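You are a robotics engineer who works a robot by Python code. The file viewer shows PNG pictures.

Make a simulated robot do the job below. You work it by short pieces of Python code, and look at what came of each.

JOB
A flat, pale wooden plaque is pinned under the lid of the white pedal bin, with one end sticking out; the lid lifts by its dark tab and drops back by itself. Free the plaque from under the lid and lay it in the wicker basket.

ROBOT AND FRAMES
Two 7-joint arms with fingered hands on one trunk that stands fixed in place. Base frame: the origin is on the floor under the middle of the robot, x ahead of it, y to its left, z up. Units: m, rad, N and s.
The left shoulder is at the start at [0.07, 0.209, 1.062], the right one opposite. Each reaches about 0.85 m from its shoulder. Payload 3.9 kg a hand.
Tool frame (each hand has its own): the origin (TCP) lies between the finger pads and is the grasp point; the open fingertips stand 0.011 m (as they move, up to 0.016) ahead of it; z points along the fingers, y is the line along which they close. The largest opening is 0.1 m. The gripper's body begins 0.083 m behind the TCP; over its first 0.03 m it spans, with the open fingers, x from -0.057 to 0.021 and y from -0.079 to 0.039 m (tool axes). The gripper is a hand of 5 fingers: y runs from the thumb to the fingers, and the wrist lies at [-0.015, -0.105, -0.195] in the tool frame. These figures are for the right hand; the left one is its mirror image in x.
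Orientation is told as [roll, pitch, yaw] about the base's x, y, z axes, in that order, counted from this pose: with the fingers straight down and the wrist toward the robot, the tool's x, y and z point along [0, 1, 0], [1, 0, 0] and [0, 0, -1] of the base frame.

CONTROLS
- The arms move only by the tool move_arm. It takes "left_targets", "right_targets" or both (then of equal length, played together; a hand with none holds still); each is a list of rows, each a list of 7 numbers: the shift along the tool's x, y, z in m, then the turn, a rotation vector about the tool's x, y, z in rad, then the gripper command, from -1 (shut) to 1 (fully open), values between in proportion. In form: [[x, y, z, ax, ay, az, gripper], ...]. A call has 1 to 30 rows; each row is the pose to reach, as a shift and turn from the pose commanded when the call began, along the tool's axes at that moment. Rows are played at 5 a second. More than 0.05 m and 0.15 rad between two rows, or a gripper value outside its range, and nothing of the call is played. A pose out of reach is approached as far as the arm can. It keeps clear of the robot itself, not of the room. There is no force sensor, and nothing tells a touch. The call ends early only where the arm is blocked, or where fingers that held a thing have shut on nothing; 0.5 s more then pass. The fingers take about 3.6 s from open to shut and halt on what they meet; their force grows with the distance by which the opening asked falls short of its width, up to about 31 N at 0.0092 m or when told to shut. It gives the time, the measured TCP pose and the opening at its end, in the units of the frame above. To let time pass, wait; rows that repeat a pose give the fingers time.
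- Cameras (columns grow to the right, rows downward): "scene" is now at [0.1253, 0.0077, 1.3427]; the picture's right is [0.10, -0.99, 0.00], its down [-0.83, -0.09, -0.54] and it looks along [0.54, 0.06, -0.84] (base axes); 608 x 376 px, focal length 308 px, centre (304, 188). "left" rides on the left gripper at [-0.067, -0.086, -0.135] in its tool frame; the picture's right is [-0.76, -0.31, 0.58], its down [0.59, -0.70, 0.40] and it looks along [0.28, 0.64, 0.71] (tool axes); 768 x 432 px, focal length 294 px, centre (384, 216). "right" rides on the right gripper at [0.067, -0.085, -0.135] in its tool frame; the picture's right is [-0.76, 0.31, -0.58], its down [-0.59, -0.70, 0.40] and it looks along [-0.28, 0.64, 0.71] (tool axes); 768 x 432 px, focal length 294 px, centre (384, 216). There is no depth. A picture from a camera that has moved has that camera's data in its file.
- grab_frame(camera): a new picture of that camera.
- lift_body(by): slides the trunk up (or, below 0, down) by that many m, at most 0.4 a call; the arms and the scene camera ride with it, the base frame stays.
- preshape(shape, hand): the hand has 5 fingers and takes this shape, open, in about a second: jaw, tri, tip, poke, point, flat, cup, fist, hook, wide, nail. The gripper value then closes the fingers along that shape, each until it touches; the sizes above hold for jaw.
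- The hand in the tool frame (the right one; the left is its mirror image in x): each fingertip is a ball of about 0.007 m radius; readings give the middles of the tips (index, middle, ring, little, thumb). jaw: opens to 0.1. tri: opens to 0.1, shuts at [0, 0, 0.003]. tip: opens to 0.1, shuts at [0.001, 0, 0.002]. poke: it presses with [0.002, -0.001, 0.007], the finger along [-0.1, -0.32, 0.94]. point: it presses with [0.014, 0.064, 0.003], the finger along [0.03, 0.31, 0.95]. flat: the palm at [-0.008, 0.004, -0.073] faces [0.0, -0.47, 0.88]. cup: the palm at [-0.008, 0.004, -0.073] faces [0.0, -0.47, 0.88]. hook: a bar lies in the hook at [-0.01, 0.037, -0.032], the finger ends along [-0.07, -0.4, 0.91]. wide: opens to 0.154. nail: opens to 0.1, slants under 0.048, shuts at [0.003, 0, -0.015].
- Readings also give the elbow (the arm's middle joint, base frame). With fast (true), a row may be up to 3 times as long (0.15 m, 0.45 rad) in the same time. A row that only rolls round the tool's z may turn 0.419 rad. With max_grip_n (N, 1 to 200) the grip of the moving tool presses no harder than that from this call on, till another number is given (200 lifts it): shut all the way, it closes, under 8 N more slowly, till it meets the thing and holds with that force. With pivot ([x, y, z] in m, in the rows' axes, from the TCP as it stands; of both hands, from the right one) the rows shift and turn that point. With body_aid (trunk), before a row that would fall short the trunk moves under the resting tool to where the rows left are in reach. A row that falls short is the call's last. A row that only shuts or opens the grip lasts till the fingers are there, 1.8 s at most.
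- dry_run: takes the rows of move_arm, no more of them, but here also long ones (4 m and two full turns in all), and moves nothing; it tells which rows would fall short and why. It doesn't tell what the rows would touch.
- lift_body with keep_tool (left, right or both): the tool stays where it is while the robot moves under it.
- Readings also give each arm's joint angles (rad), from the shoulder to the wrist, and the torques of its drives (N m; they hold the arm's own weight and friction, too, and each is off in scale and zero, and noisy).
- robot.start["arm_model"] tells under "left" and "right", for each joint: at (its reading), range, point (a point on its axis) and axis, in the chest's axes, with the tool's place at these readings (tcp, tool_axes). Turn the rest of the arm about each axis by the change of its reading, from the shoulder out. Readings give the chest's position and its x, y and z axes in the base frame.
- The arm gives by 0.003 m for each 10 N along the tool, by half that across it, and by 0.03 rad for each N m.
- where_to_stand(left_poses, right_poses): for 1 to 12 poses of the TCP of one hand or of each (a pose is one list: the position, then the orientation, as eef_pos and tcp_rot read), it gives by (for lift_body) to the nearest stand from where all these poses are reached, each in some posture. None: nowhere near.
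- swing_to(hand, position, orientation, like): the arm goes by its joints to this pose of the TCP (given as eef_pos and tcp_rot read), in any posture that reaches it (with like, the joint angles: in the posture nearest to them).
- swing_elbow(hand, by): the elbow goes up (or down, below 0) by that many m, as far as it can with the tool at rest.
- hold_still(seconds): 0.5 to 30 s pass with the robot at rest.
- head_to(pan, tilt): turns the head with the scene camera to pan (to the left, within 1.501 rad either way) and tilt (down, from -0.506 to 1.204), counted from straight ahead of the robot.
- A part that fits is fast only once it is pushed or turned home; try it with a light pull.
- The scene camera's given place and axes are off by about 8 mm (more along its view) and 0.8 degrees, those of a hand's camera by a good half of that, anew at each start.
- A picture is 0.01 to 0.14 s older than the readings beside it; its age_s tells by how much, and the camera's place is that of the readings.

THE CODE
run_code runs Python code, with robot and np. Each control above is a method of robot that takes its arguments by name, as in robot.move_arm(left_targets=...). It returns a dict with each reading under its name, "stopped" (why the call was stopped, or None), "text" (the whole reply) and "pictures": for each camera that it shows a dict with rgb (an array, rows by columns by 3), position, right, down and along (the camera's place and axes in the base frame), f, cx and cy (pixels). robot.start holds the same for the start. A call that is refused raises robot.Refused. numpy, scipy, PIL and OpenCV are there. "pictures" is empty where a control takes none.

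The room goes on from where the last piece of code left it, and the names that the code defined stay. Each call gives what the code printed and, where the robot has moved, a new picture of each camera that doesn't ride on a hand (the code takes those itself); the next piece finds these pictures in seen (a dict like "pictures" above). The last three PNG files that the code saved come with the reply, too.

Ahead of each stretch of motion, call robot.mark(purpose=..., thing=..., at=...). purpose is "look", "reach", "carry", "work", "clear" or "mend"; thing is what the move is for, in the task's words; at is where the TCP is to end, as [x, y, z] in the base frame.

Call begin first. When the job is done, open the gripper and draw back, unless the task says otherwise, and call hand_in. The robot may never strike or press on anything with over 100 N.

Request:
begin()

```text
The code runs in /workdir/runs/start0.
time: 0.0
left_eef_pos: [0.5598, 0.2135, 1.0071]
left_tcp_rot: [0.0, 0.001, -0.125]
left_opening: 0.0998
left_shape: jaw
left_fingertips: [[-0.0062, 0.0547, 0.0002], [0.0105, 0.0566, 0.0033], [0.0275, 0.0587, 0.0004], [0.0431, 0.0541, -0.0216], [0.0005, -0.058, 0.0032]]
left_joint angles: [2.634, 0.955, 0.712, 1.904, 1.407, 1.129, -2.759]
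left_joint torques: [11.82, -5.09, 7.97, -4.4, -0.2, -0.61, 0.16]
left_elbow: [0.1773, 0.4313, 1.2086]
right_eef_pos: [0.5103, -0.3116, 0.9721]
right_tcp_rot: [-0.001, -0.001, -0.126]
right_opening: 0.1
right_shape: jaw
right_fingertips: [[0.0065, 0.0556, -0.0005], [-0.0108, 0.0568, 0.0042], [-0.0286, 0.0573, 0.0002], [-0.0435, 0.0529, -0.0208], [-0.0002, -0.0588, 0.0027]]
right_joint angles: [2.943, -0.194, -0.419, 2.096, 1.087, -0.515, -0.826]
right_joint torques: [10.34, -1.64, -2.12, -8.13, 0.44, 0.46, 0.1]
right_elbow: [0.152, -0.1655, 1.3362]
trunk travel left (down, up): [-0.704, 0.136]
chest position: [0.0003, 0.0001, 1.062]
chest axes: [[1.0, 0.0, 0.0], [0.0, 1.0, 0.0], [0.0, 0.0, 1.0]]
head pan, tilt: [0.101, 0.995]
at 0 s; pictures: scene
```

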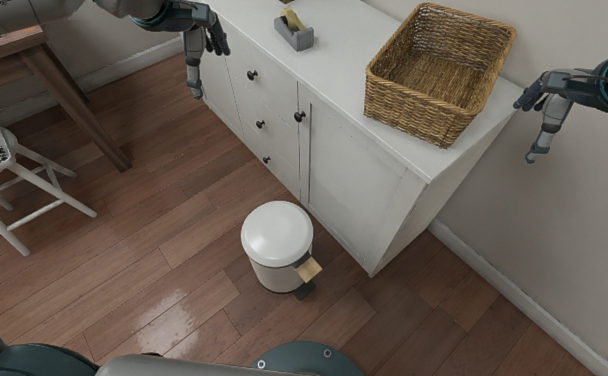

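```python
from PIL import Image
import json
print({k:v for k,v in robot.start.items() if k not in ('pictures','text')})
P={}
for c in ['scene','left','right']:
    r=robot.grab_frame(camera=c)
    p=r['pictures'][c]; P[c]=p
    print(c,{k:v for k,v in p.items() if k!='rgb'})
Image.fromarray(P['left']['rgb']).save('l.png');Image.fromarray(P['right']['rgb']).save('r.png')
Image.fromarray(P['scene']['rgb']).crop((220,180,360,320)).resize((980,980),Image.BICUBIC).save('s.png')
```

```text
{'stopped': None, 'time': 0.0, 'left_eef_pos': [0.5598, 0.2135, 1.0071], 'left_tcp_rot': [0.0, 0.001, -0.125], 'left_opening': 0.0998, 'left_shape': 'jaw', 'left_fingertips': [[-0.0062, 0.0547, 0.0002], [0.0105, 0.0566, 0.0033], [0.0275, 0.0587, 0.0004], [0.0431, 0.0541, -0.0216], [0.0005, -0.058, 0.0032]], 'left_joint angles': [2.634, 0.955, 0.712, 1.904, 1.407, 1.129, -2.759], 'left_joint torques': [11.82, -5.09, 7.97, -4.4, -0.2, -0.61, 0.16], 'left_elbow': [0.1773, 0.4313, 1.2086], 'right_eef_pos': [0.5103, -0.3116, 0.9721], 'right_tcp_rot': [-0.001, -0.001, -0.126], 'right_opening': 0.1, 'right_shape': 'jaw', 'right_fingertips': [[0.0065, 0.0556, -0.0005], [-0.0108, 0.0568, 0.0042], [-0.0286, 0.0573, 0.0002], [-0.0435, 0.0529, -0.0208], [-0.0002, -0.0588, 0.0027]], 'right_joint angles': [2.943, -0.194, -0.419, 2.096, 1.087, -0.515, -0.826], 'right_joint torques': [10.34, -1.64, -2.12, -8.13, 0.44, 0.46, 0.1], 'right_elbow': [0.152, -0.1655, 1.3362], 'trunk travel left (down, up)': [-0.704, 0.136], 'chest position': [0.0003, 0.0001, 1.062], 'chest axes': [[1.0, 0.0, 0.0], [0.0, 1.0, 0.0], [0.0, 0.0, 1.0]], 'head pan, tilt': [0.101, 0.995], 'arm_model': {'left': {'at': [2.63283, 0.954, 0.71244, 1.90468, 1.40604, 1.12958, -2.75989], 'range': [[-1.15192, 2.96706], [-0.40143, 2.56563], [-2.56563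, 2.56563], [0.03491, 2.51327], [-2.86234, 2.86234], [-2.86234, 2.86234], [-3.00197, 3.00197]], 'point': [[0.07, 0.1395, 0.0], [0.07, 0.2087, 0.0], [0.0943, 0.2792, 0.0437], [0.1785, 0.4325, 0.1484], [0.2792, 0.3844, 0.1556], [0.4573, 0.2414, 0.1387], [0.4901, 0.2372, 0.0948]], 'axis': [[0.0, -1.0, 0.0], [-0.8734, 0.0, 0.487], [-0.2817, -0.8157, -0.5052], [0.2703, 0.4377, -0.8575], [-0.7775, 0.6245, 0.0737], [0.0578, 0.8027, 0.5935], [-0.5971, 0.0756, 0.7986]], 'slides': [False, False, False, False, False, False, False], 'tcp': [0.5597, 0.2133, -0.0562], 'tool_axes': [[0.1255, 0.9921, 0.0], [0.9921, -0.1255, 0.0], [0.0, 0.0, -1.0]]}, 'right': {'at': [2.94315, -0.19356, -0.41836, 2.09684, 1.08751, -0.51417, -0.82624], 'range': [[-1.15192, 2.96706], [-0.40143, 2.56563], [-2.56563, 2.56563], [0.03491, 2.51327], [-2.86234, 2.86234], [-2.86234, 2.86234], [-3.00197, 3.00197]], 'point': [[0.07, -0.1395, 0.0], [0.07, -0.2087, 0.0], [0.0867, -0.1921, 0.0832], [0.1528, -0.1651, 0.2741], [0.2458, -0.2137, 0.2356], [0.4041, -0.3148, 0.1044], [0.4369, -0.319, 0.0605]], 'axis': [[0.0, -1.0, 0.0], [0.9804, 0.0, -0.1971], [0.1934, 0.1924, 0.9621], [0.3637, 0.8967, -0.2524], [0.691, -0.4414, -0.5725], [-0.2798, -0.5557, -0.7829], [0.5971, -0.0755, -0.7986]], 'slides': [False, False, False, False, False, False, False], 'tcp': [0.5103, -0.3131, -0.0905], 'tool_axes': [[0.1259, 0.992, 0.0004], [0.992, -0.1259, 0.0], [0.0001, 0.0004, -1.0]]}}}
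scene {'position': array([0.1253, 0.0077, 1.3427]), 'right': array([ 0.1012, -0.9949,  0.    ]), 'down': array([-0.8348, -0.085 , -0.544 ]), 'along': array([ 0.5412,  0.0551, -0.8391]), 'f': 307.6, 'cx': 304.0, 'cy': 188.0, 'age_s': 0.046}
left {'position': array([0.467 , 0.1586, 1.1394]), 'right': array([-0.3996, -0.713 , -0.5761]), 'down': array([-0.6239,  0.6721, -0.399 ]), 'along': array([ 0.6717,  0.1999, -0.7134]), 'f': 294.0, 'cx': 384.0, 'cy': 216.0, 'age_s': 0.034}
right {'position': array([ 0.4333, -0.2353,  1.105 ]), 'right': array([ 0.2083, -0.7901,  0.5766]), 'down': array([-0.7718, -0.4948, -0.3993]), 'along': array([ 0.6007, -0.3618, -0.7129]), 'f': 294.0, 'cx': 384.0, 'cy': 216.0, 'age_s': 0.051}
at 0 s; pictures: l.png, r.png, s.png
```

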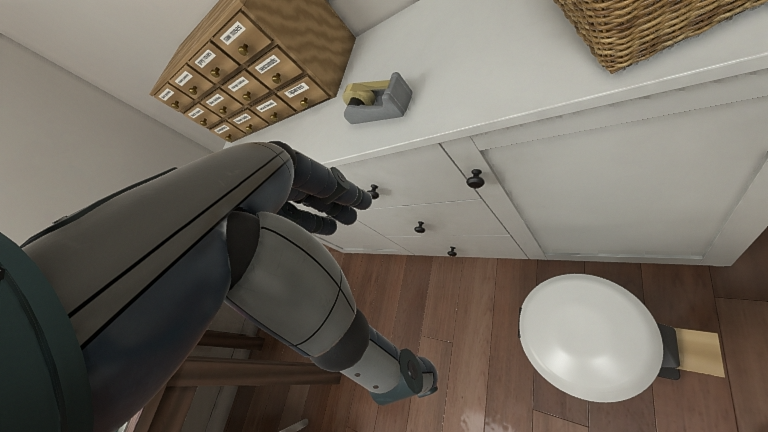

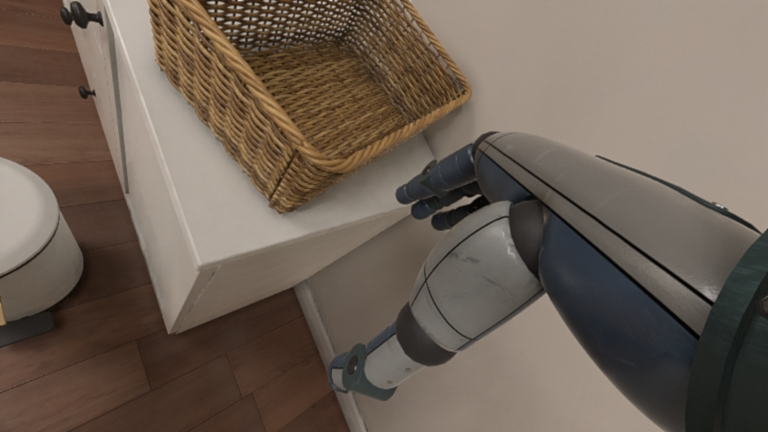

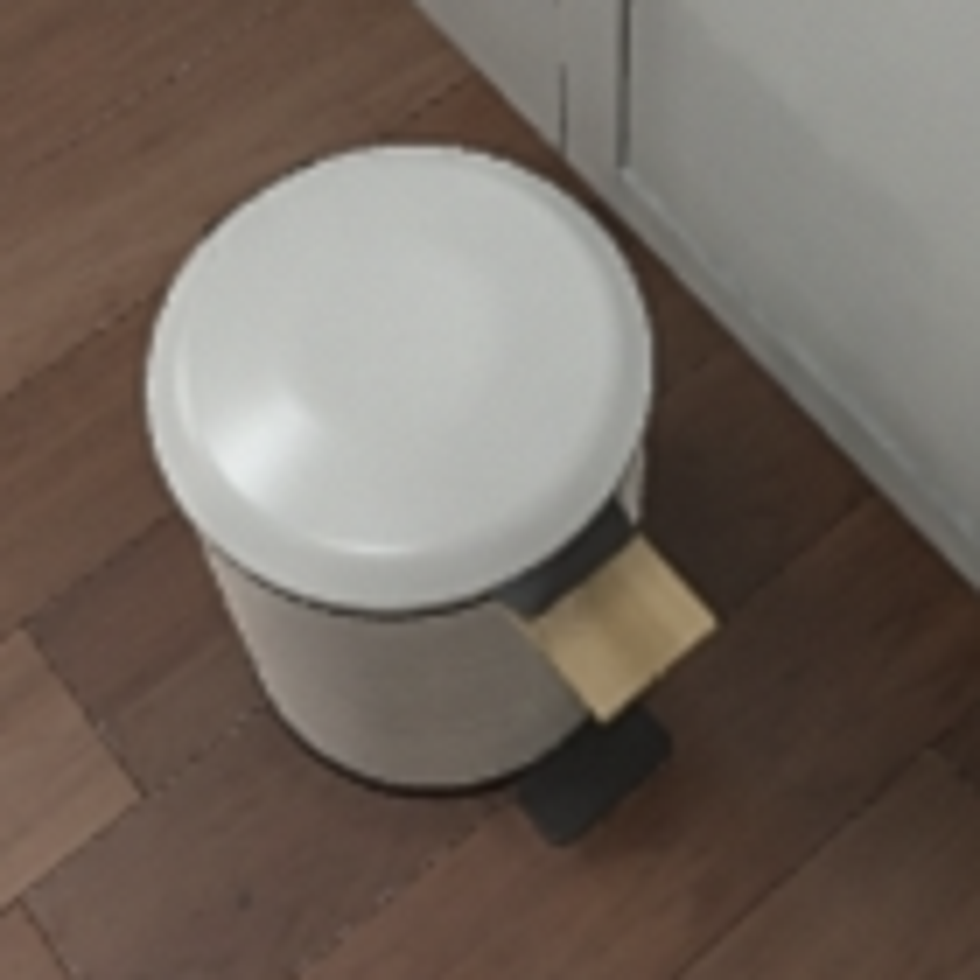

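```python
def crop(p,box,s,name):
    im=Image.fromarray(p['rgb']).crop(box); im=im.resize((im.width*s,im.height*s),Image.BICUBIC); im.save(name)
crop(P['left'],(620,300,750,410),8,'l.png')
crop(P['scene'],(280,240,335,305),16,'s.png')
crop(P['right'],(0,150,130,360),5,'r.png')
```

```text
at 0 s; pictures: l.png, s.png, r.png
```

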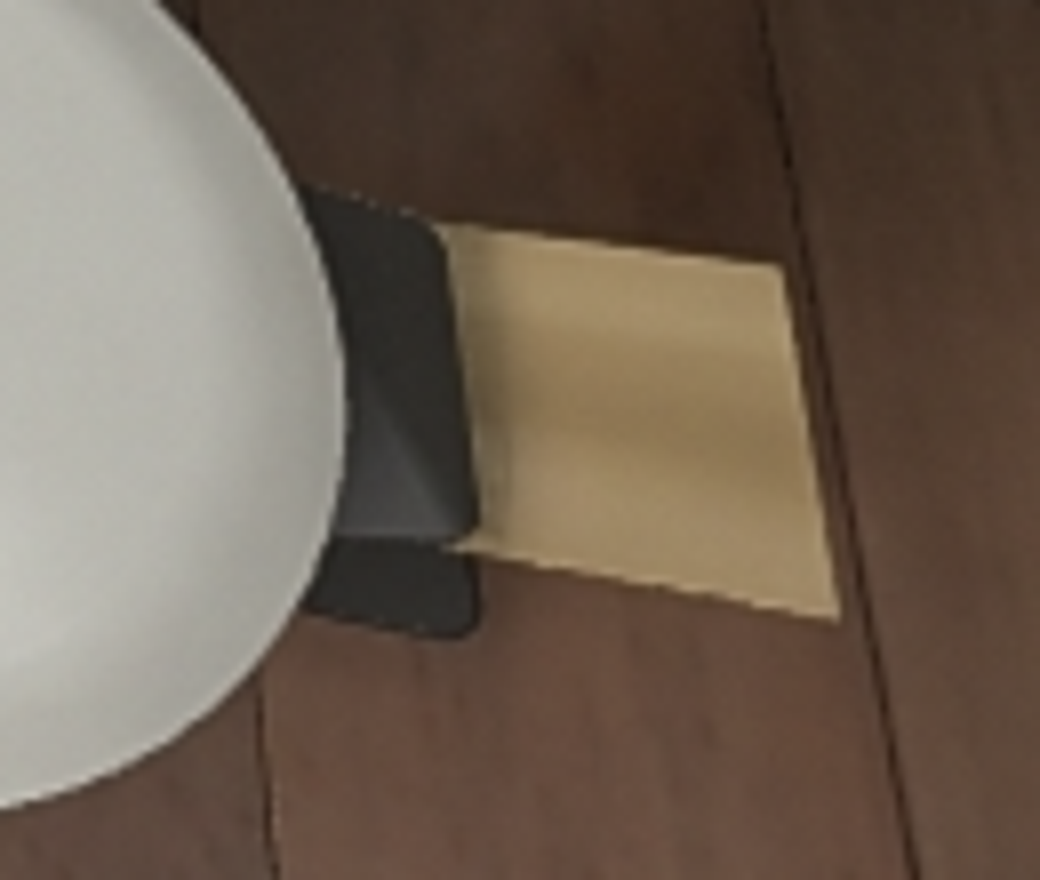

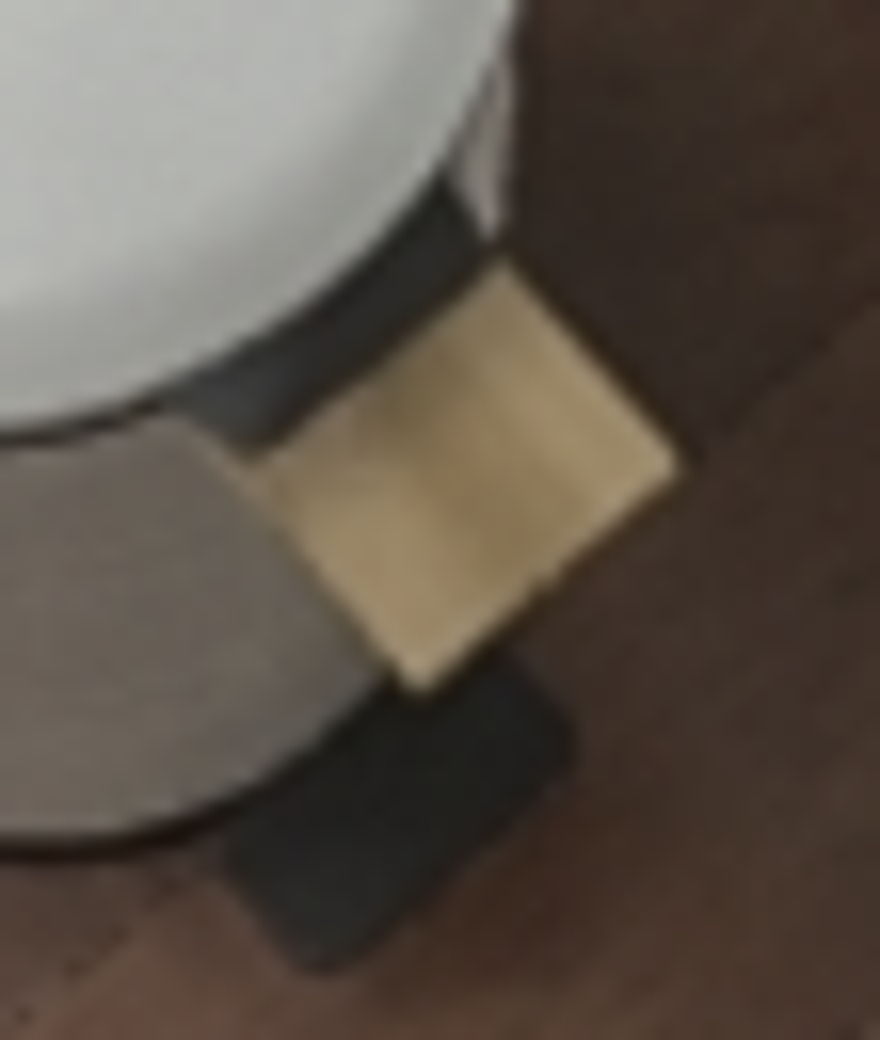

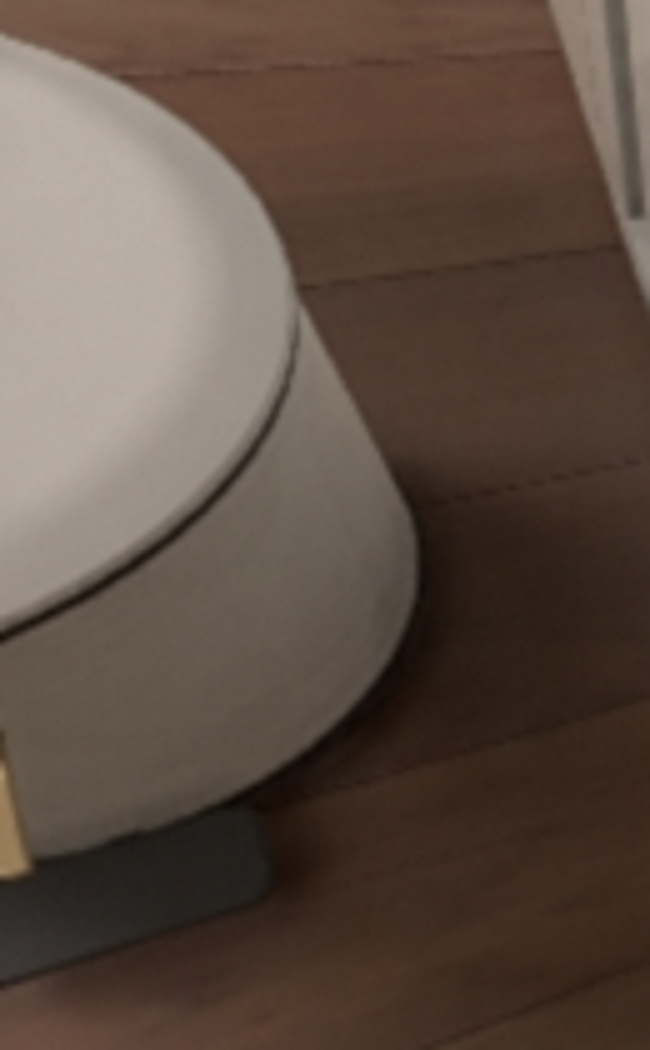

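```python
np.set_printoptions(precision=4,suppress=True)
def ray(p,u,v):
    d=p['along']+p['right']*(u-p['cx'])/p['f']+p['down']*(v-p['cy'])/p['f']
    return np.array(p['position']),d/np.linalg.norm(d)
def tri(*obs):
    A=np.zeros((3,3));b=np.zeros(3);rs=[]
    for p,u,v in obs:
        o,d=ray(p,u,v);M=np.eye(3)-np.outer(d,d);A+=M;b+=M@o;rs.append((o,M))
    x=np.linalg.solve(A,b)
    return x,[round(float(np.linalg.norm(M@(x-o))),4) for o,M in rs]
def onz(p,u,v,z):
    o,d=ray(p,u,v);return o+d*(z-o[2])/d[2]
def proj(p,X):
    q=np.asarray(X)-p['position'];z=q@p['along']
    return np.stack([p['cx']+p['f']*(q@p['right'])/z,p['cy']+p['f']*(q@p['down'])/z],-1)
S,L,Rr=P['scene'],P['left'],P['right']
print('A',tri((S,322.8,269.1),(L,717.75,333.25),(Rr,4,325)), tri((S,322.8,269.1),(L,717.75,333.25)))
print('B',tri((S,306.25,283.6),(L,725,377.5)))
print('tabA',tri((S,280+495/16,240+250/16),(L,620+440/8,300+225/8)))
print('tabB',tri((S,280+245/16,240+465/16),(L,620+478/8,300+538/8)))
print('tabA0',tri((S,280+443/16,240+175/16),(L,620+300/8,300+187/8)))
print('tabB0',tri((S,280+165/16,240+402/16),(L,620+333/8,300+537/8)))
print('sideboard foot',tri((S,371,278),(L,731,265),(Rr,168,334)))
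print('sideboard top corner',tri((S,429,180),(Rr,197,265)))
print('pedal', tri((S,280+580/16,240+745/16),(Rr,275/5,150+895/5)))
print('basket bottom near', tri((S,446,148),(Rr,280,212)))
print('basket top near', tri((S,467,118),(Rr,335,165)))
print('basket top right', tri((S,516,29),(Rr,469,92)))
print('basket bot left', tri((S,365,115),(L,611,73)))
crop(S,(340,0,540,200),5,'s.png')
crop(Rr,(130,0,500,280),3,'r.png')
```

```text
A (array([ 0.4525, -0.017 ,  0.3627]), [0.0034, 0.0021, 0.0024]) (array([ 0.4523, -0.0185,  0.3571]), [0.0023, 0.0023])
B (array([0.4017, 0.0303, 0.3531]), [0.0018, 0.0018])
tabA (array([0.4884, 0.0236, 0.3729]), [0.002, 0.002])
tabB (array([0.4411, 0.0691, 0.3666]), [0.0011, 0.0011])
tabA0 (array([0.508 , 0.0357, 0.3618]), [0.0016, 0.0016])
tabB0 (array([0.4539, 0.0884, 0.3603]), [0.0023, 0.0023])
sideboard foot (array([ 0.5365, -0.2249,  0.0774]), [0.0077, 0.0017, 0.0082])
sideboard top corner (array([ 0.5232, -0.2202,  0.8001]), [0.0006, 0.0006])
pedal (array([ 0.481 , -0.0056,  0.0515]), [0.0025, 0.0025])
basket bottom near (array([ 0.6005, -0.2595,  0.8197]), [0.0011, 0.0011])
basket top near (array([ 0.6255, -0.2772,  0.894 ]), [0.0056, 0.0056])
basket top right (array([ 0.8637, -0.4048,  0.9439]), [0.0048, 0.0048])
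basket bot left (array([ 0.7071, -0.085 ,  0.7958]), [0.0024, 0.0024])
at 0 s; pictures: s.png, r.png
```

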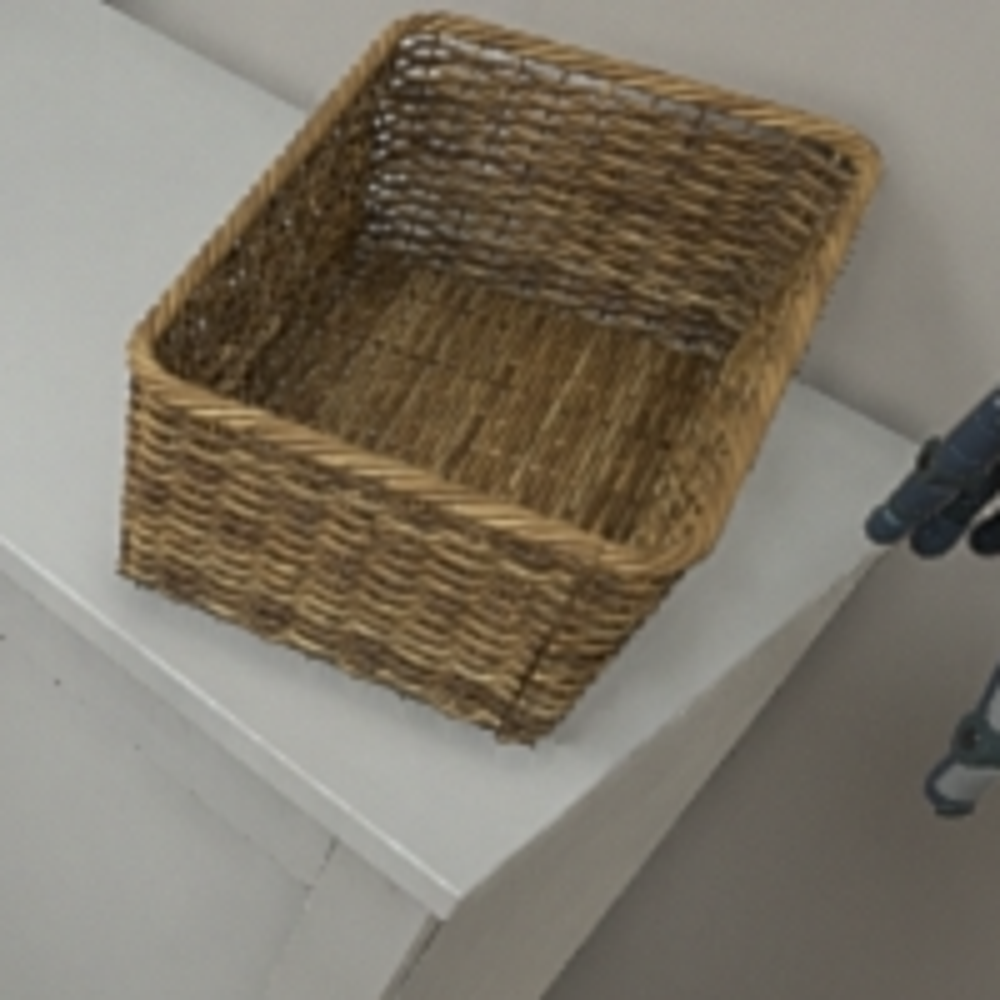

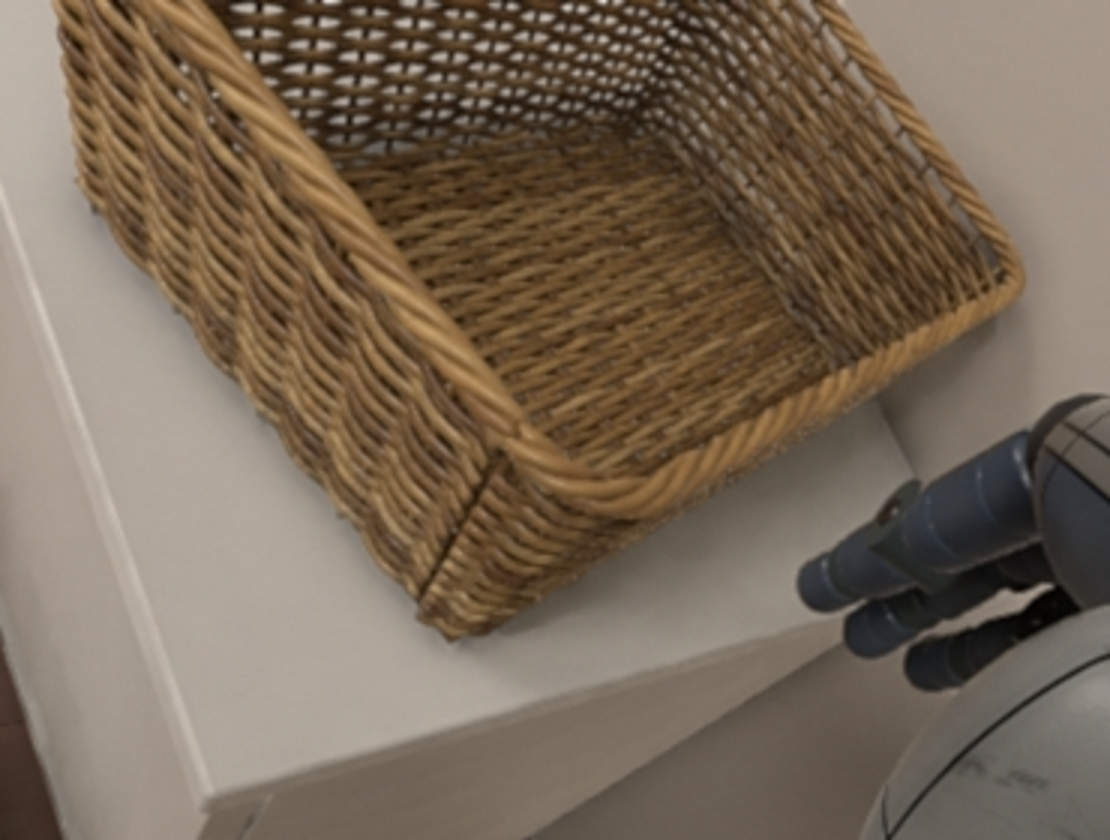

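```python
from scipy.optimize import least_squares
import cv2
for nm,(u,v) in dict(corner=(429,180),front_far=(226,22),front_mid=(340,107),back_corner=(526,90),back_far=(361,0)).items(): print(nm,onz(S,u,v,0.80))
for nm,(u,v) in dict(foot=(371,278),foot2=(280,180),foot3=(205,103),wall=(428,230),wall2=(590,376),base=(305,342),base2=(250,368),base3=(360,368),tableleg=(125,170),stool=(93,216),stool2=(25,255)).items(): print(nm,onz(S,u,v,0.0),onz(S,u,v,0.25))
for nm,(u,v) in dict(a=(340,163),b=(767,50)).items(): print('L edge',onz(L,u,v,0.80))
for nm,(u,v) in dict(a=(197,265),b=(107,0),c=(400,210)).items(): print('R edge',onz(Rr,u,v,0.80))
for z in (0.92,0.94):
  print([onz(S,340+u/5,v/5,z) for u,v in [(125,360),(420,5),(890,145),(680,590)]])
# lid outline
def outline(p,box,th):
    g=p['rgb'].astype(int); x0,y0,x1,y1=box
    m=((g[...,2]>th)&(abs(g[...,0]-g[...,2])<20)).astype(np.uint8); mm=np.zeros_like(m); mm[y0:y1,x0:x1]=m[y0:y1,x0:x1]
    mm=cv2.morphologyEx(mm,cv2.MORPH_OPEN,np.ones((3,3)))
    c=max(cv2.findContours(mm,cv2.RETR_EXTERNAL,cv2.CHAIN_APPROX_NONE)[0],key=cv2.contourArea)[:,0]
    return c
for p,box,th in [(S,(235,198,316,272),125),(L,(512,270,668,410),100)]:
    c=outline(p,box,th)
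    for z in (0.35,0.365,0.38):
        X=np.array([onz(p,u+.5,v+.5,z) for u,v in c])
        f=least_squares(lambda q:np.hypot(X[:,0]-q[0],X[:,1]-q[1])-q[2],[.55,.14,.11],loss='soft_l1',f_scale=.002)
        print(z,f.x,np.std(f.fun))
```

```text
corner [ 0.5227 -0.2206  0.8   ]
front_far [1.0863 0.3591 0.8   ]
front_mid [ 0.7281 -0.0227  0.8   ]
back_corner [ 0.8428 -0.5106  0.8   ]
back_far [ 1.2717 -0.0751  0.8   ]
foot [ 0.5544 -0.2431  0.    ] [ 0.4745 -0.1964  0.25  ]
foot2 [1.0286 0.2273 0.    ] [0.8605 0.1864 0.25  ]
foot3 [1.5665 0.7851 0.    ] [1.2982 0.6404 0.25  ]
wall [ 0.8133 -0.5179  0.    ] [ 0.6852 -0.4201  0.25  ]
wall2 [ 0.2686 -1.0488 -0.    ] [ 0.242  -0.8521  0.25  ]
base [0.2746 0.0189 0.    ] [0.2468 0.0169 0.25  ]
base2 [0.1658 0.2165 0.    ] [0.1583 0.1776 0.25  ]
base3 [ 0.2078 -0.1962  0.    ] [ 0.1924 -0.1582  0.25  ]
tableleg [1.0088 1.0706 0.    ] [0.8443 0.8727 0.25  ]
stool [0.7233 1.1105 0.    ] [0.612  0.9051 0.25  ]
stool2 [0.5005 1.3243 0.    ] [0.4306 1.0792 0.25  ]
L edge [0.9829 0.272  0.8   ]
L edge [ 0.6049 -0.1451  0.8   ]
R edge [ 0.5237 -0.2198  0.8   ]
R edge [0.7411 0.0011 0.8   ]
R edge [ 0.7177 -0.4141  0.8   ]
[array([ 0.7094, -0.0657,  0.92  ]), array([ 1.0301, -0.2262,  0.92  ]), array([ 0.9156, -0.4417,  0.92  ]), array([ 0.5908, -0.2771,  0.92  ])]
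[array([ 0.6818, -0.0623,  0.94  ]), array([ 0.9873, -0.2152,  0.94  ]), array([ 0.8782, -0.4204,  0.94  ]), array([ 0.5688, -0.2636,  0.94  ])]
0.35 [0.5729 0.1488 0.1245] 0.0012083213506395532
0.365 [0.5661 0.1467 0.1227] 0.0011900609658252502
0.38 [0.5594 0.1446 0.1208] 0.0011718007701999897
0.35 [0.5645 0.1497 0.1254] 0.0007965257606185694
0.365 [0.5626 0.1498 0.123 ] 0.0007813350604404783
0.38 [0.5608 0.15   0.1207] 0.0007661471063108868
at 0 s; pictures: none, as the robot has not moved
```

```python
from scipy.spatial.transform import Rotation as Rot, Slerp
R0=np.array([[0,1,0],[1,0,0],[0,0,-1.]]).T
def rpy2R(r): return Rot.from_euler('xyz',r).as_matrix()@R0
def R2rpy(R): return Rot.from_matrix(R@R0.T).as_euler('xyz')
def unit(a): a=np.array(a,float); return a/np.linalg.norm(a)
def rot(ax,deg): return Rot.from_rotvec(unit(ax)*np.radians(deg)).as_matrix()
UP=np.array([0,0,1.])
C=np.array([0.563,0.149,0]); U=unit([-0.69,-0.724,0]); V=np.cross(UP,U)
print(U,V)
def B(u,v,z): return C+u*U+v*V+z*UP
def toB(X): X=np.asarray(X)-C; return np.stack([X@U,X@V,X@UP],-1)
def pose(r,h): return np.array(r[h+'_eef_pos']),rpy2R(r[h+'_tcp_rot'])
cmd={h:pose(robot.start,h) for h in ('left','right')}
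def rows(h,poses,g):
    p0,Q0=cmd[h]; g=np.broadcast_to(g,(len(poses),))
    return [[*map(float,Q0.T@(p-p0)),*map(float,Rot.from_matrix(Q0.T@Q).as_rotvec()),float(gg)] for (p,Q),gg in zip(poses,g)]
def line(a,b,n,via=None,ease=True):
    sl=Slerp([0,1],Rot.from_matrix([a[1],b[1]])); out=[]
    for i in range(1,n+1):
        t=i/n
        if ease: t=0.6*t+0.4*(3*t*t-2*t**3)
        t=min(t,1)
        p=a[0]+(b[0]-a[0])*t if via is None else (1-t)**2*a[0]+2*t*(1-t)*np.array(via)+t*t*b[0]
        out.append((p,sl(t).as_matrix()))
    return out
def frame(a,b): a=unit(a); b=unit(b-a*(a@b)); return np.array([a,b,np.cross(a,b)]).T
def Rleft(pitch,yaw,phi):
    f=rot(UP,yaw)@V; f=f*np.cos(np.radians(pitch))-UP*np.sin(np.radians(pitch))
    ft=unit([-0.03,0.31,0.95]); ph=np.radians(phi)
    return frame(f,-UP)@frame(ft,np.cos(ph)*np.array([1,0,0.])-np.sin(ph)*np.array([0,0.95,-0.31])).T
def Rright(tilt): return rot(V,tilt)@np.array([-U,V,-UP]).T
print('right z',toB(C+Rright(12)[:,2]))
tipL=np.array([-0.014,0.062,-0.004]); WL=np.array([0.015,-0.105,-0.195]); WR=WL*[-1,1,1]
for pitch,yaw,phi in [(0,0,25),(15,0,25),(25,0,25),(25,-10,25),(35,0,25)]:
    Q=Rleft(pitch,yaw,phi); ps=[B(0.132,v,z)-Q@tipL for v,z in [(-0.11,0.38),(-0.035,0.365),(-0.035,0.42)]]
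    Qr=Rright(10); pr=[B(0.17,0,0.355),B(0.35,0,0.38),B(0.2,0,0.47)]
    print(pitch,yaw,phi,'wrist',ps[1]+Q@WL,R2rpy(Q))
    print(robot.where_to_stand(left_poses=[[*p,*R2rpy(Q)] for p in ps],right_poses=[[*p,*R2rpy(Qr)] for p in pr])['text'])
```

```text
[-0.6899 -0.7239  0.    ] [ 0.7239 -0.6899  0.    ]
right z [-0.2079  0.     -0.9781]
0 0 25 wrist [0.2213 0.1806 0.303 ] [-1.3993 -0.4042  0.4654]
by: -0.3
15 0 25 wrist [0.2154 0.1861 0.3657] [-1.141  -0.3043  0.3753]
by: -0.3
25 0 25 wrist [0.2182 0.1835 0.4078] [-0.9786 -0.2273  0.3325]
by: -0.2
25 -10 25 wrist [0.2401 0.2216 0.4078] [-0.9786 -0.2273  0.158 ]
by: -0.2
35 0 25 wrist [0.2262 0.1759 0.4485] [-0.8221 -0.1448  0.3035]
by: -0.2
at 0 s; pictures: scene
```

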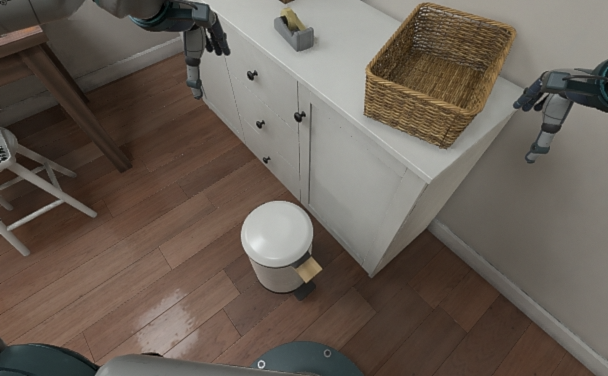

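```python
AM=robot.start['arm_model']
def fk(h,q,cz):
    m=AM[h]; Rm=np.eye(3); t=np.zeros(3); pts=[]
    for i in range(7):
        a=np.array(m['axis'][i]); p=np.array(m['point'][i]); pts.append(Rm@p+t)
        Ri=Rot.from_rotvec(unit(a)*(q[i]-m['at'][i])).as_matrix()
        t=Rm@(p-Ri@p)+t; Rm=Rm@Ri
    o=np.array([0,0,cz])
    return Rm@np.array(m['tcp'])+t+o, Rm@np.array(m['tool_axes']).T, np.array(pts)+o
def ik(h,p,Q,q0,cz):
    lo,hi=np.array(AM[h]['range']).T
    def f(q):
        a,b,_=fk(h,q,cz); return np.r_[(a-p)*100,Rot.from_matrix(b@Q.T).as_rotvec()*30,(q-q0)*0.5,np.maximum(0,0.3-(q-lo))*1,np.maximum(0,0.3-(hi-q))*1]
    s=least_squares(f,np.clip(q0,lo+1e-3,hi-1e-3),bounds=(lo,hi)); return s.x,np.linalg.norm(s.fun[:6])
def track(h,poses,q0,cz):
    q=np.array(q0);e=0
    for p,Q in poses:
        q,ee=ik(h,p,Q,q,cz); e=max(e,ee)
    return q,e
def Rright(tilt): return rot(V,-tilt)@np.array([-U,V,-UP]).T if False else rot(V,tilt)@np.array([-U,V,-UP]).T
Qr=Rright(10)
for dz in (0.25,0.3,0.35,0.4):
    Ql=Rleft(20,-5,25)
    gl=(B(0.125,-0.11,0.39+dz)-Ql@tipL,Ql); gr=(B(0.21,0,0.46+dz),Qr)
    pl=line(cmd['left'],gl,16); pr=line(cmd['right'],gr,16,via=[0.38,-0.2,0.95])
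    for h,pp in (('left',pl),('right',pr)):
        q,e=track(h,pp,robot.start[h+'_joint angles'],1.062); print(dz,h,q,round(e,3),'elbow',fk(h,q,1.062)[2][3])
    print(robot.dry_run(left_targets=rows('left',pl,1),right_targets=rows('right',pr,1))['text'])
```

```text
0.25 left [ 2.4412  2.4172 -0.3322  1.8836  0.5076 -0.4344 -2.0495] 0.015 elbow [-0.0518  0.3923  0.874 ]
0.25 right [ 2.131  -0.1879  0.6873  2.0506  0.9675  1.251  -0.4688] 4.793 elbow [ 0.3189 -0.1364  1.1911]
right hand would fall short: row 2, 3, 4, 5, 6, 7, 8, 9, 10, 11, 12, 13, 14, 15, 16 (row 2: the arm would meet the robot's body; short by 0.007 m and 0.017 rad; another posture of the arm reaches the last pose; with body_aid the robot looks for a place from which the rows are in reach)
left fingertips at the last pose, as now bent (base frame): [[0.393, 0.133, 0.628], [0.398, 0.14, 0.612], [0.399, 0.152, 0.6], [0.389, 0.176, 0.597], [0.289, 0.106, 0.592]]
right fingertips at the last pose, as now bent (base frame): [[0.462, -0.038, 0.711], [0.452, -0.051, 0.704], [0.44, -0.063, 0.705], [0.425, -0.074, 0.723], [0.376, 0.036, 0.707]]
0.3 left [ 2.3079  2.3817 -0.2053  2.0801  0.5314 -0.3223 -2.1105] 0.014 elbow [-0.0682  0.4027  0.8973]
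0.3 right [ 2.1472  0.0098  0.8278  2.1247  0.9029  1.4525 -0.6696] 5.416 elbow [ 0.3226 -0.1896  1.2023]
right hand would fall short: row 2, 3, 4, 5, 6, 7, 8, 9, 10, 11, 12, 13, 14, 15, 16 (row 2: the arm would meet the robot's body; short by 0.007 m and 0.017 rad; another posture of the arm reaches the last pose; with body_aid the robot looks for a place from which the rows are in reach)
left fingertips at the last pose, as now bent (base frame): [[0.393, 0.133, 0.678], [0.398, 0.14, 0.662], [0.399, 0.152, 0.65], [0.389, 0.176, 0.647], [0.289, 0.106, 0.642]]
right fingertips at the last pose, as now bent (base frame): [[0.462, -0.038, 0.761], [0.452, -0.051, 0.754], [0.44, -0.063, 0.755], [0.425, -0.074, 0.773], [0.376, 0.036, 0.757]]
0.35 left [ 2.177   2.3618 -0.0669  2.2612  0.5735 -0.2161 -2.175 ] 0.355 elbow [-0.0827  0.4098  0.9201]
0.35 right [ 2.3497  0.0163  0.8571  2.1731  1.1068  1.3676 -0.7262] 6.469 elbow [ 0.2889 -0.1909  1.2508]
left hand would fall short: row 10 (row 10: joint 4 at its end (1 is at the shoulder); short by 0.019 m and 0.052 rad; another posture of the arm reaches the last pose; with body_aid the robot looks for a place from which the rows are in reach)
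right hand would fall short: row 2, 3, 4, 5, 6, 7, 8, 9, 10, 11, 12, 13, 14, 15, 16 (row 2: the arm would meet the robot's body; short by 0.007 m and 0.017 rad; another posture of the arm reaches the last pose; with body_aid the robot looks for a place from which the rows are in reach)
left fingertips at the last pose, as now bent (base frame): [[0.393, 0.133, 0.728], [0.398, 0.14, 0.712], [0.399, 0.152, 0.7], [0.389, 0.176, 0.697], [0.289, 0.106, 0.692]]
right fingertips at the last pose, as now bent (base frame): [[0.462, -0.038, 0.811], [0.452, -0.051, 0.804], [0.44, -0.064, 0.805], [0.425, -0.074, 0.823], [0.376, 0.036, 0.807]]
0.4 left [ 2.052   2.3527  0.0832  2.4294  0.6915 -0.1156 -2.2943] 1.845 elbow [-0.0947  0.4148  0.9426]
0.4 right [ 2.4162  0.1316  0.9483  2.1941  1.1508  1.4755 -0.8877] 7.347 elbow [ 0.2745 -0.2226  1.2666]
left hand would fall short: row 9, 10, 11, 12, 13, 14, 15, 16 (row 9: joint 4 at its end (1 is at the shoulder); short by 0.022 m and 0.07 rad; another posture of the arm reaches the last pose; with body_aid the robot looks for a place from which the rows are in reach)
right hand would fall short: row 2, 3, 4, 5, 6, 7, 8, 9, 10, 11, 12, 13, 14, 15, 16 (row 2: the arm would meet the robot's body; short by 0.007 m and 0.017 rad; another posture of the arm reaches the last pose; with body_aid the robot looks for a place from which the rows are in reach)
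left fingertips at the last pose, as now bent (base frame): [[0.393, 0.133, 0.778], [0.398, 0.14, 0.762], [0.399, 0.152, 0.75], [0.389, 0.176, 0.747], [0.289, 0.106, 0.742]]
right fingertips at the last pose, as now bent (base frame): [[0.462, -0.038, 0.861], [0.452, -0.051, 0.854], [0.44, -0.064, 0.855], [0.425, -0.074, 0.873], [0.377, 0.036, 0.857]]
at 0 s; pictures: scene
```

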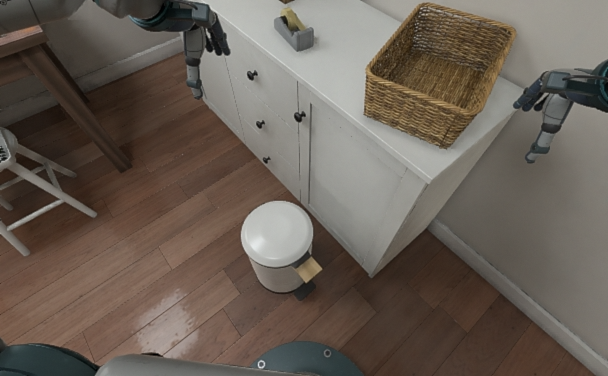

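```python
rng=np.random.default_rng(0)
def sols(h,p,Q,cz,n=30):
    lo,hi=np.array(AM[h]['range']).T; out=[]
    for k in range(n):
        q0=rng.uniform(lo+.3,hi-.3)
        def f(q):
            a,b,_=fk(h,q,cz); return np.r_[(a-p)*100,Rot.from_matrix(b@Q.T).as_rotvec()*30,(q-q0)*0.02]
        s=least_squares(f,q0,bounds=(lo,hi),max_nfev=40)
        if np.linalg.norm(s.fun[:6])<0.1: out.append(s.x)
    out.sort(key=lambda q:(q[5]>0,q[0]))
    for q in out: print(q.round(2),'elbow',fk(h,q,cz)[2][3].round(3),'wr',fk(h,q,cz)[2][5].round(3),'margin',np.minimum(q-lo,hi-q).min().round(2))
    return out
print('grasp, chest .76'); s1=sols('right',B(0.17,0,0.355),Qr,0.762,24)
Qb=rot(UP,20)@Qr
print('basket, chest 1.15'); s2=sols('right',np.array([0.73,-0.26,0.83]),Qb,1.15,16)
Qb=rot(UP,-60)@Qr
print('basket, chest 1.15'); s2=sols('right',np.array([0.73,-0.22,0.83]),Qb,1.15,16)
```

```text
grasp, chest .76
[-0.21 -0.36  2.57  1.79  2.67 -1.68  1.76] elbow [ 0.039 -0.091  0.499] wr [0.336 0.063 0.544] margin 0.0
[-0.13 -0.24  2.49  1.79  2.85 -1.81  1.9 ] elbow [ 0.059 -0.122  0.486] wr [0.336 0.063 0.544] margin 0.01
[ 0.76  0.31  1.69  1.79 -2.14 -2.31  3.  ] elbow [ 0.267 -0.268  0.558] wr [0.336 0.063 0.544] margin 0.0
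[ 0.76  0.31  1.69  1.79 -2.14 -2.31  3.  ] elbow [ 0.267 -0.268  0.558] wr [0.336 0.063 0.544] margin 0.0
[ 0.76  0.31  1.69  1.79 -2.14 -2.31  3.  ] elbow [ 0.267 -0.268  0.558] wr [0.336 0.063 0.544] margin 0.0
[ 1.83 -0.16  0.71  1.79 -1.57 -1.4  -2.96] elbow [ 0.348 -0.144  0.811] wr [0.336 0.063 0.544] margin 0.04
[ 1.91 -0.27  0.63  1.79 -1.52 -1.26 -2.97] elbow [ 0.336 -0.116  0.831] wr [0.336 0.063 0.544] margin 0.04
[ 0.56  0.26  1.88  1.79 -0.91  2.32 -2.02] elbow [ 0.229 -0.257  0.524] wr [0.336 0.063 0.544] margin 0.54
[ 0.85  0.31  1.61  1.79 -0.58  2.28 -1.73] elbow [ 0.283 -0.269  0.576] wr [0.336 0.063 0.544] margin 0.58
[ 0.9   0.31  1.55  1.79 -0.51  2.26 -1.67] elbow [ 0.292 -0.269  0.587] wr [0.336 0.063 0.544] margin 0.61
[ 1.22  0.26  1.25  1.79 -0.1   2.07 -1.31] elbow [ 0.335 -0.256  0.656] wr [0.336 0.063 0.544] margin 0.66
[ 1.31  0.23  1.18  1.79  0.02  2.   -1.22] elbow [ 0.344 -0.248  0.676] wr [0.336 0.063 0.544] margin 0.63
[ 1.35  0.21  1.14  1.79  0.07  1.97 -1.17] elbow [ 0.347 -0.244  0.686] wr [0.336 0.063 0.544] margin 0.62
[ 1.45  0.16  1.04  1.79  0.22  1.87 -1.05] elbow [ 0.355 -0.229  0.713] wr [0.336 0.063 0.544] margin 0.56
[ 1.48  0.15  1.02  1.79  0.25  1.84 -1.02] elbow [ 0.356 -0.226  0.719] wr [0.336 0.063 0.544] margin 0.55
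[ 1.67  0.    0.84  1.79  0.54  1.62 -0.8 ] elbow [ 0.359 -0.187  0.77 ] wr [0.336 0.063 0.544] margin 0.4
[ 2.   -0.39  0.56  1.79  1.08  1.11 -0.44] elbow [ 0.317 -0.085  0.848] wr [0.336 0.063 0.544] margin 0.01
[ 2.01 -0.4   0.56  1.79  1.09  1.09 -0.43] elbow [ 0.315 -0.082  0.849] wr [0.336 0.063 0.544] margin 0.0
[ 2.01 -0.4   0.56  1.79  1.09  1.09 -0.43] elbow [ 0.315 -0.082  0.849] wr [0.336 0.063 0.544] margin 0.0
basket, chest 1.15
[ 0.96  0.59  2.26  1.12 -2.18 -1.23  1.24] elbow [ 0.288 -0.35   1.021] wr [ 0.614 -0.262  1.019] margin 0.3
[ 1.59  0.65  1.12  1.12 -1.72 -0.81  1.46] elbow [ 0.315 -0.363  1.141] wr [ 0.614 -0.262  1.019] margin 1.06
[ 1.88  0.4   0.44  1.12 -1.31 -0.45  1.42] elbow [ 0.336 -0.308  1.206] wr [ 0.614 -0.262  1.019] margin 0.8
[ 1.9  -0.12 -0.36  1.12  1.   -0.27 -0.19] elbow [ 0.351 -0.183  1.216] wr [ 0.614 -0.262  1.019] margin 0.28
[ 1.9   0.34  0.33  1.12 -1.2  -0.38  1.37] elbow [ 0.339 -0.294  1.214] wr [ 0.614 -0.262  1.019] margin 0.74
[ 1.93  0.23  0.16  1.12 -0.91 -0.28  1.2 ] elbow [ 0.344 -0.269  1.223] wr [ 0.614 -0.262  1.019] margin 0.63
[ 1.94  0.2   0.12  1.12 -0.81 -0.26  1.13] elbow [ 0.345 -0.262  1.224] wr [ 0.614 -0.262  1.019] margin 0.6
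[ 1.94  0.08 -0.05  1.12 -0.2  -0.19  0.67] elbow [ 0.348 -0.233  1.226] wr [ 0.614 -0.262  1.019] margin 0.48
[ 1.39  0.7   1.47  1.12  0.78  0.95 -2.24] elbow [ 0.305 -0.371  1.104] wr [ 0.614 -0.262  1.019] margin 0.77
[ 1.69  0.6   0.91  1.12  1.15  0.71 -2.04] elbow [ 0.321 -0.352  1.162] wr [ 0.614 -0.262  1.019] margin 0.97
[ 1.71  0.59  0.88  1.12  1.17  0.69 -2.03] elbow [ 0.322 -0.351  1.165] wr [ 0.614 -0.262  1.019] margin 0.97
[ 1.75  0.56  0.78  1.12  1.25  0.64 -2.  ] elbow [ 0.325 -0.343  1.176] wr [ 0.614 -0.262  1.019] margin 0.96
basket, chest 1.15
at 0 s; pictures: none, as the robot has not moved
```

```python
q0=np.array(robot.start['right_joint angles'])
for dz,uu,zz in [(0.3,0.21,0.46),(0.35,0.21,0.46)]:
    gr=(B(uu,0,zz+dz),Qr)
    qg,e=ik('right',*gr,np.array([1.6,0.2,1.2,1.9,0.3,1.9,-1.1]),1.062); qg,e=ik('right',*gr,qg,1.062)
    print(qg,e,gr[0])
    pp=[]
    for t in np.linspace(0,1,16)[1:]:
        p,Q,pts=fk('right',q0+(qg-q0)*t,1.062); pp.append((p,Q))
        print(round(t,2),p,toB(p),'finger',toB(p+Q@[-0.02,0.065,0]),R2rpy(Q).round(2),'elb',pts[3].round(2))
    r=robot.dry_run(right_targets=rows('right',pp,1)); print({k:v for k,v in r.items() if k!='pictures'})
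```

```text
[ 1.7065  0.3107  1.1221  2.1247  0.3298  2.0239 -1.1091] 3.175722502837879e-06 [ 0.4181 -0.003   0.76  ]
0.07 [ 0.5214 -0.294   0.9287] [0.3493 0.2755 0.9287] finger [0.3265 0.3396 0.928 ] [-0.04  0.02 -0.12] elb [ 0.18 -0.17  1.33]
0.13 [ 0.5276 -0.2717  0.8879] [0.3289 0.2646 0.8879] finger [0.3055 0.3284 0.887 ] [-0.07  0.04 -0.11] elb [ 0.2  -0.18  1.32]
0.2 [ 0.5295 -0.2466  0.8504] [0.3095 0.2487 0.8504] finger [0.2855 0.3123 0.8497] [-0.1   0.04 -0.1 ] elb [ 0.22 -0.19  1.31]
0.27 [ 0.5275 -0.2194  0.817 ] [0.2912 0.2284 0.817 ] finger [0.2665 0.2918 0.8168] [-0.11  0.04 -0.09] elb [ 0.24 -0.19  1.3 ]
0.33 [ 0.5223 -0.1904  0.7884] [0.2738 0.2047 0.7884] finger [0.2489 0.268  0.7889] [-0.12  0.03 -0.09] elb [ 0.26 -0.2   1.28]
0.4 [ 0.5146 -0.1606  0.765 ] [0.2575 0.1786 0.765 ] finger [0.2329 0.2419 0.7665] [-0.11  0.01 -0.09] elb [ 0.28 -0.21  1.27]
0.47 [ 0.5049 -0.1309  0.7473] [0.2427 0.151  0.7473] finger [0.2189 0.2147 0.7497] [-0.1  -0.01 -0.11] elb [ 0.29 -0.21  1.25]
0.53 [ 0.494  -0.1022  0.7353] [0.2294 0.1234 0.7353] finger [0.2074 0.1876 0.7386] [-0.07 -0.03 -0.13] elb [ 0.31 -0.22  1.23]
0.6 [ 0.4826 -0.0756  0.7286] [0.2181 0.0967 0.7286] finger [0.1988 0.1618 0.7326] [-0.04 -0.05 -0.17] elb [ 0.32 -0.23  1.21]
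0.67 [ 0.4711 -0.0522  0.7268] [0.2091 0.0722 0.7268] finger [0.1936 0.1383 0.7311] [ 0.   -0.07 -0.23] elb [ 0.33 -0.23  1.19]
0.73 [ 0.4599 -0.0328  0.7292] [0.2027 0.0507 0.7292] finger [0.1923 0.1178 0.7331] [ 0.04 -0.07 -0.31] elb [ 0.34 -0.24  1.17]
0.8 [ 0.4491 -0.018   0.7347] [0.1995 0.0328 0.7347] finger [0.1951 0.1006 0.7378] [ 0.09 -0.07 -0.4 ] elb [ 0.34 -0.25  1.15]
0.87 [ 0.4388 -0.0082  0.7424] [0.1995 0.0185 0.7424] finger [0.2023 0.0865 0.7438] [ 0.12 -0.06 -0.51] elb [ 0.35 -0.26  1.13]
0.93 [ 0.4286 -0.0033  0.7511] [0.203  0.0078 0.7511] finger [0.2139 0.0749 0.7503] [ 0.16 -0.04 -0.63] elb [ 0.35 -0.26  1.11]
1.0 [ 0.4181 -0.003   0.76  ] [ 0.21 -0.    0.76] finger [0.2297 0.065  0.7565] [ 0.17 -0.   -0.76] elb [ 0.35 -0.27  1.09]
{'stopped': None, 'text': 'every row is in reach\nright fingertips at the last pose, as now bent (base frame): [[0.462, -0.038, 0.761], [0.452, -0.051, 0.754], [0.44, -0.063, 0.755], [0.425, -0.074, 0.773], [0.376, 0.036, 0.757]]', 'every row is in reach': '', 'right fingertips at the last pose, as now bent (base frame)': [[0.462, -0.038, 0.761], [0.452, -0.051, 0.754], [0.44, -0.063, 0.755], [0.425, -0.074, 0.773], [0.376, 0.036, 0.757]]}
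[ 1.8064  0.3468  1.2027  2.173   0.417   2.0793 -1.1861] 3.066523172213395e-06 [ 0.4181 -0.003   0.81  ]
0.07 [ 0.522  -0.2917  0.9302] [0.3473 0.2743 0.9302] finger [0.3244 0.3384 0.9298] [-0.04  0.02 -0.12] elb [ 0.17 -0.17  1.33]
0.13 [ 0.5285 -0.2672  0.8913] [0.3251 0.2621 0.8913] finger [0.3016 0.326  0.8909] [-0.07  0.03 -0.11] elb [ 0.2  -0.18  1.32]
0.2 [ 0.5305 -0.2402  0.8561] [0.3041 0.245  0.8561] finger [0.28   0.3086 0.8561] [-0.09  0.03 -0.1 ] elb [ 0.22 -0.19  1.31]
0.27 [ 0.5286 -0.2112  0.8255] [0.2845 0.2236 0.8255] finger [0.2599 0.287  0.8261] [-0.1   0.02 -0.1 ] elb [ 0.23 -0.19  1.3 ]
0.33 [ 0.5235 -0.181   0.8001] [0.2662 0.1991 0.8001] finger [0.2415 0.2624 0.8016] [-0.1   0.01 -0.09] elb [ 0.25 -0.2   1.29]
0.4 [ 0.5158 -0.1504  0.7803] [0.2493 0.1724 0.7803] finger [0.2251 0.2359 0.7828] [-0.1  -0.01 -0.1 ] elb [ 0.27 -0.21  1.27]
0.47 [ 0.5062 -0.1204  0.7665] [0.2342 0.1448 0.7665] finger [0.2111 0.2086 0.77  ] [-0.08 -0.03 -0.12] elb [ 0.28 -0.22  1.26]
0.53 [ 0.4954 -0.092   0.7584] [0.2211 0.1174 0.7584] finger [0.1999 0.1818 0.7629] [-0.06 -0.05 -0.14] elb [ 0.3  -0.22  1.24]
0.6 [ 0.4841 -0.0663  0.7559] [0.2103 0.0914 0.7559] finger [0.1919 0.1567 0.761 ] [-0.02 -0.07 -0.19] elb [ 0.31 -0.23  1.23]
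0.67 [ 0.4727 -0.0441  0.7582] [0.2021 0.0678 0.7582] finger [0.1877 0.134  0.7635] [ 0.01 -0.09 -0.25] elb [ 0.32 -0.24  1.21]
0.73 [ 0.4614 -0.0262  0.7646] [0.1969 0.0473 0.7646] finger [0.1874 0.1145 0.7695] [ 0.05 -0.09 -0.32] elb [ 0.33 -0.25  1.19]
0.8 [ 0.4506 -0.0131  0.774 ] [0.1949 0.0304 0.774 ] finger [0.1915 0.0983 0.7778] [ 0.09 -0.09 -0.41] elb [ 0.33 -0.25  1.17]
0.87 [ 0.4399 -0.0051  0.7853] [0.1965 0.0172 0.7853] finger [0.2    0.0851 0.7874] [ 0.13 -0.07 -0.52] elb [ 0.34 -0.26  1.15]
0.93 [ 0.4292 -0.0019  0.7976] [0.2015 0.0073 0.7976] finger [0.2129 0.0743 0.7972] [ 0.16 -0.04 -0.63] elb [ 0.34 -0.27  1.14]
1.0 [ 0.4181 -0.003   0.81  ] [ 0.21 -0.    0.81] finger [0.2297 0.065  0.8065] [ 0.17 -0.   -0.76] elb [ 0.35 -0.28  1.12]
{'stopped': None, 'text': 'every row is in reach\nright fingertips at the last pose, as now bent (base frame): [[0.462, -0.038, 0.811], [0.452, -0.051, 0.804], [0.44, -0.064, 0.805], [0.425, -0.074, 0.823], [0.376, 0.036, 0.807]]', 'every row is in reach': '', 'right fingertips at the last pose, as now bent (base frame)': [[0.462, -0.038, 0.811], [0.452, -0.051, 0.804], [0.44, -0.064, 0.805], [0.425, -0.074, 0.823], [0.376, 0.036, 0.807]]}
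at 0 s; pictures: scene
```

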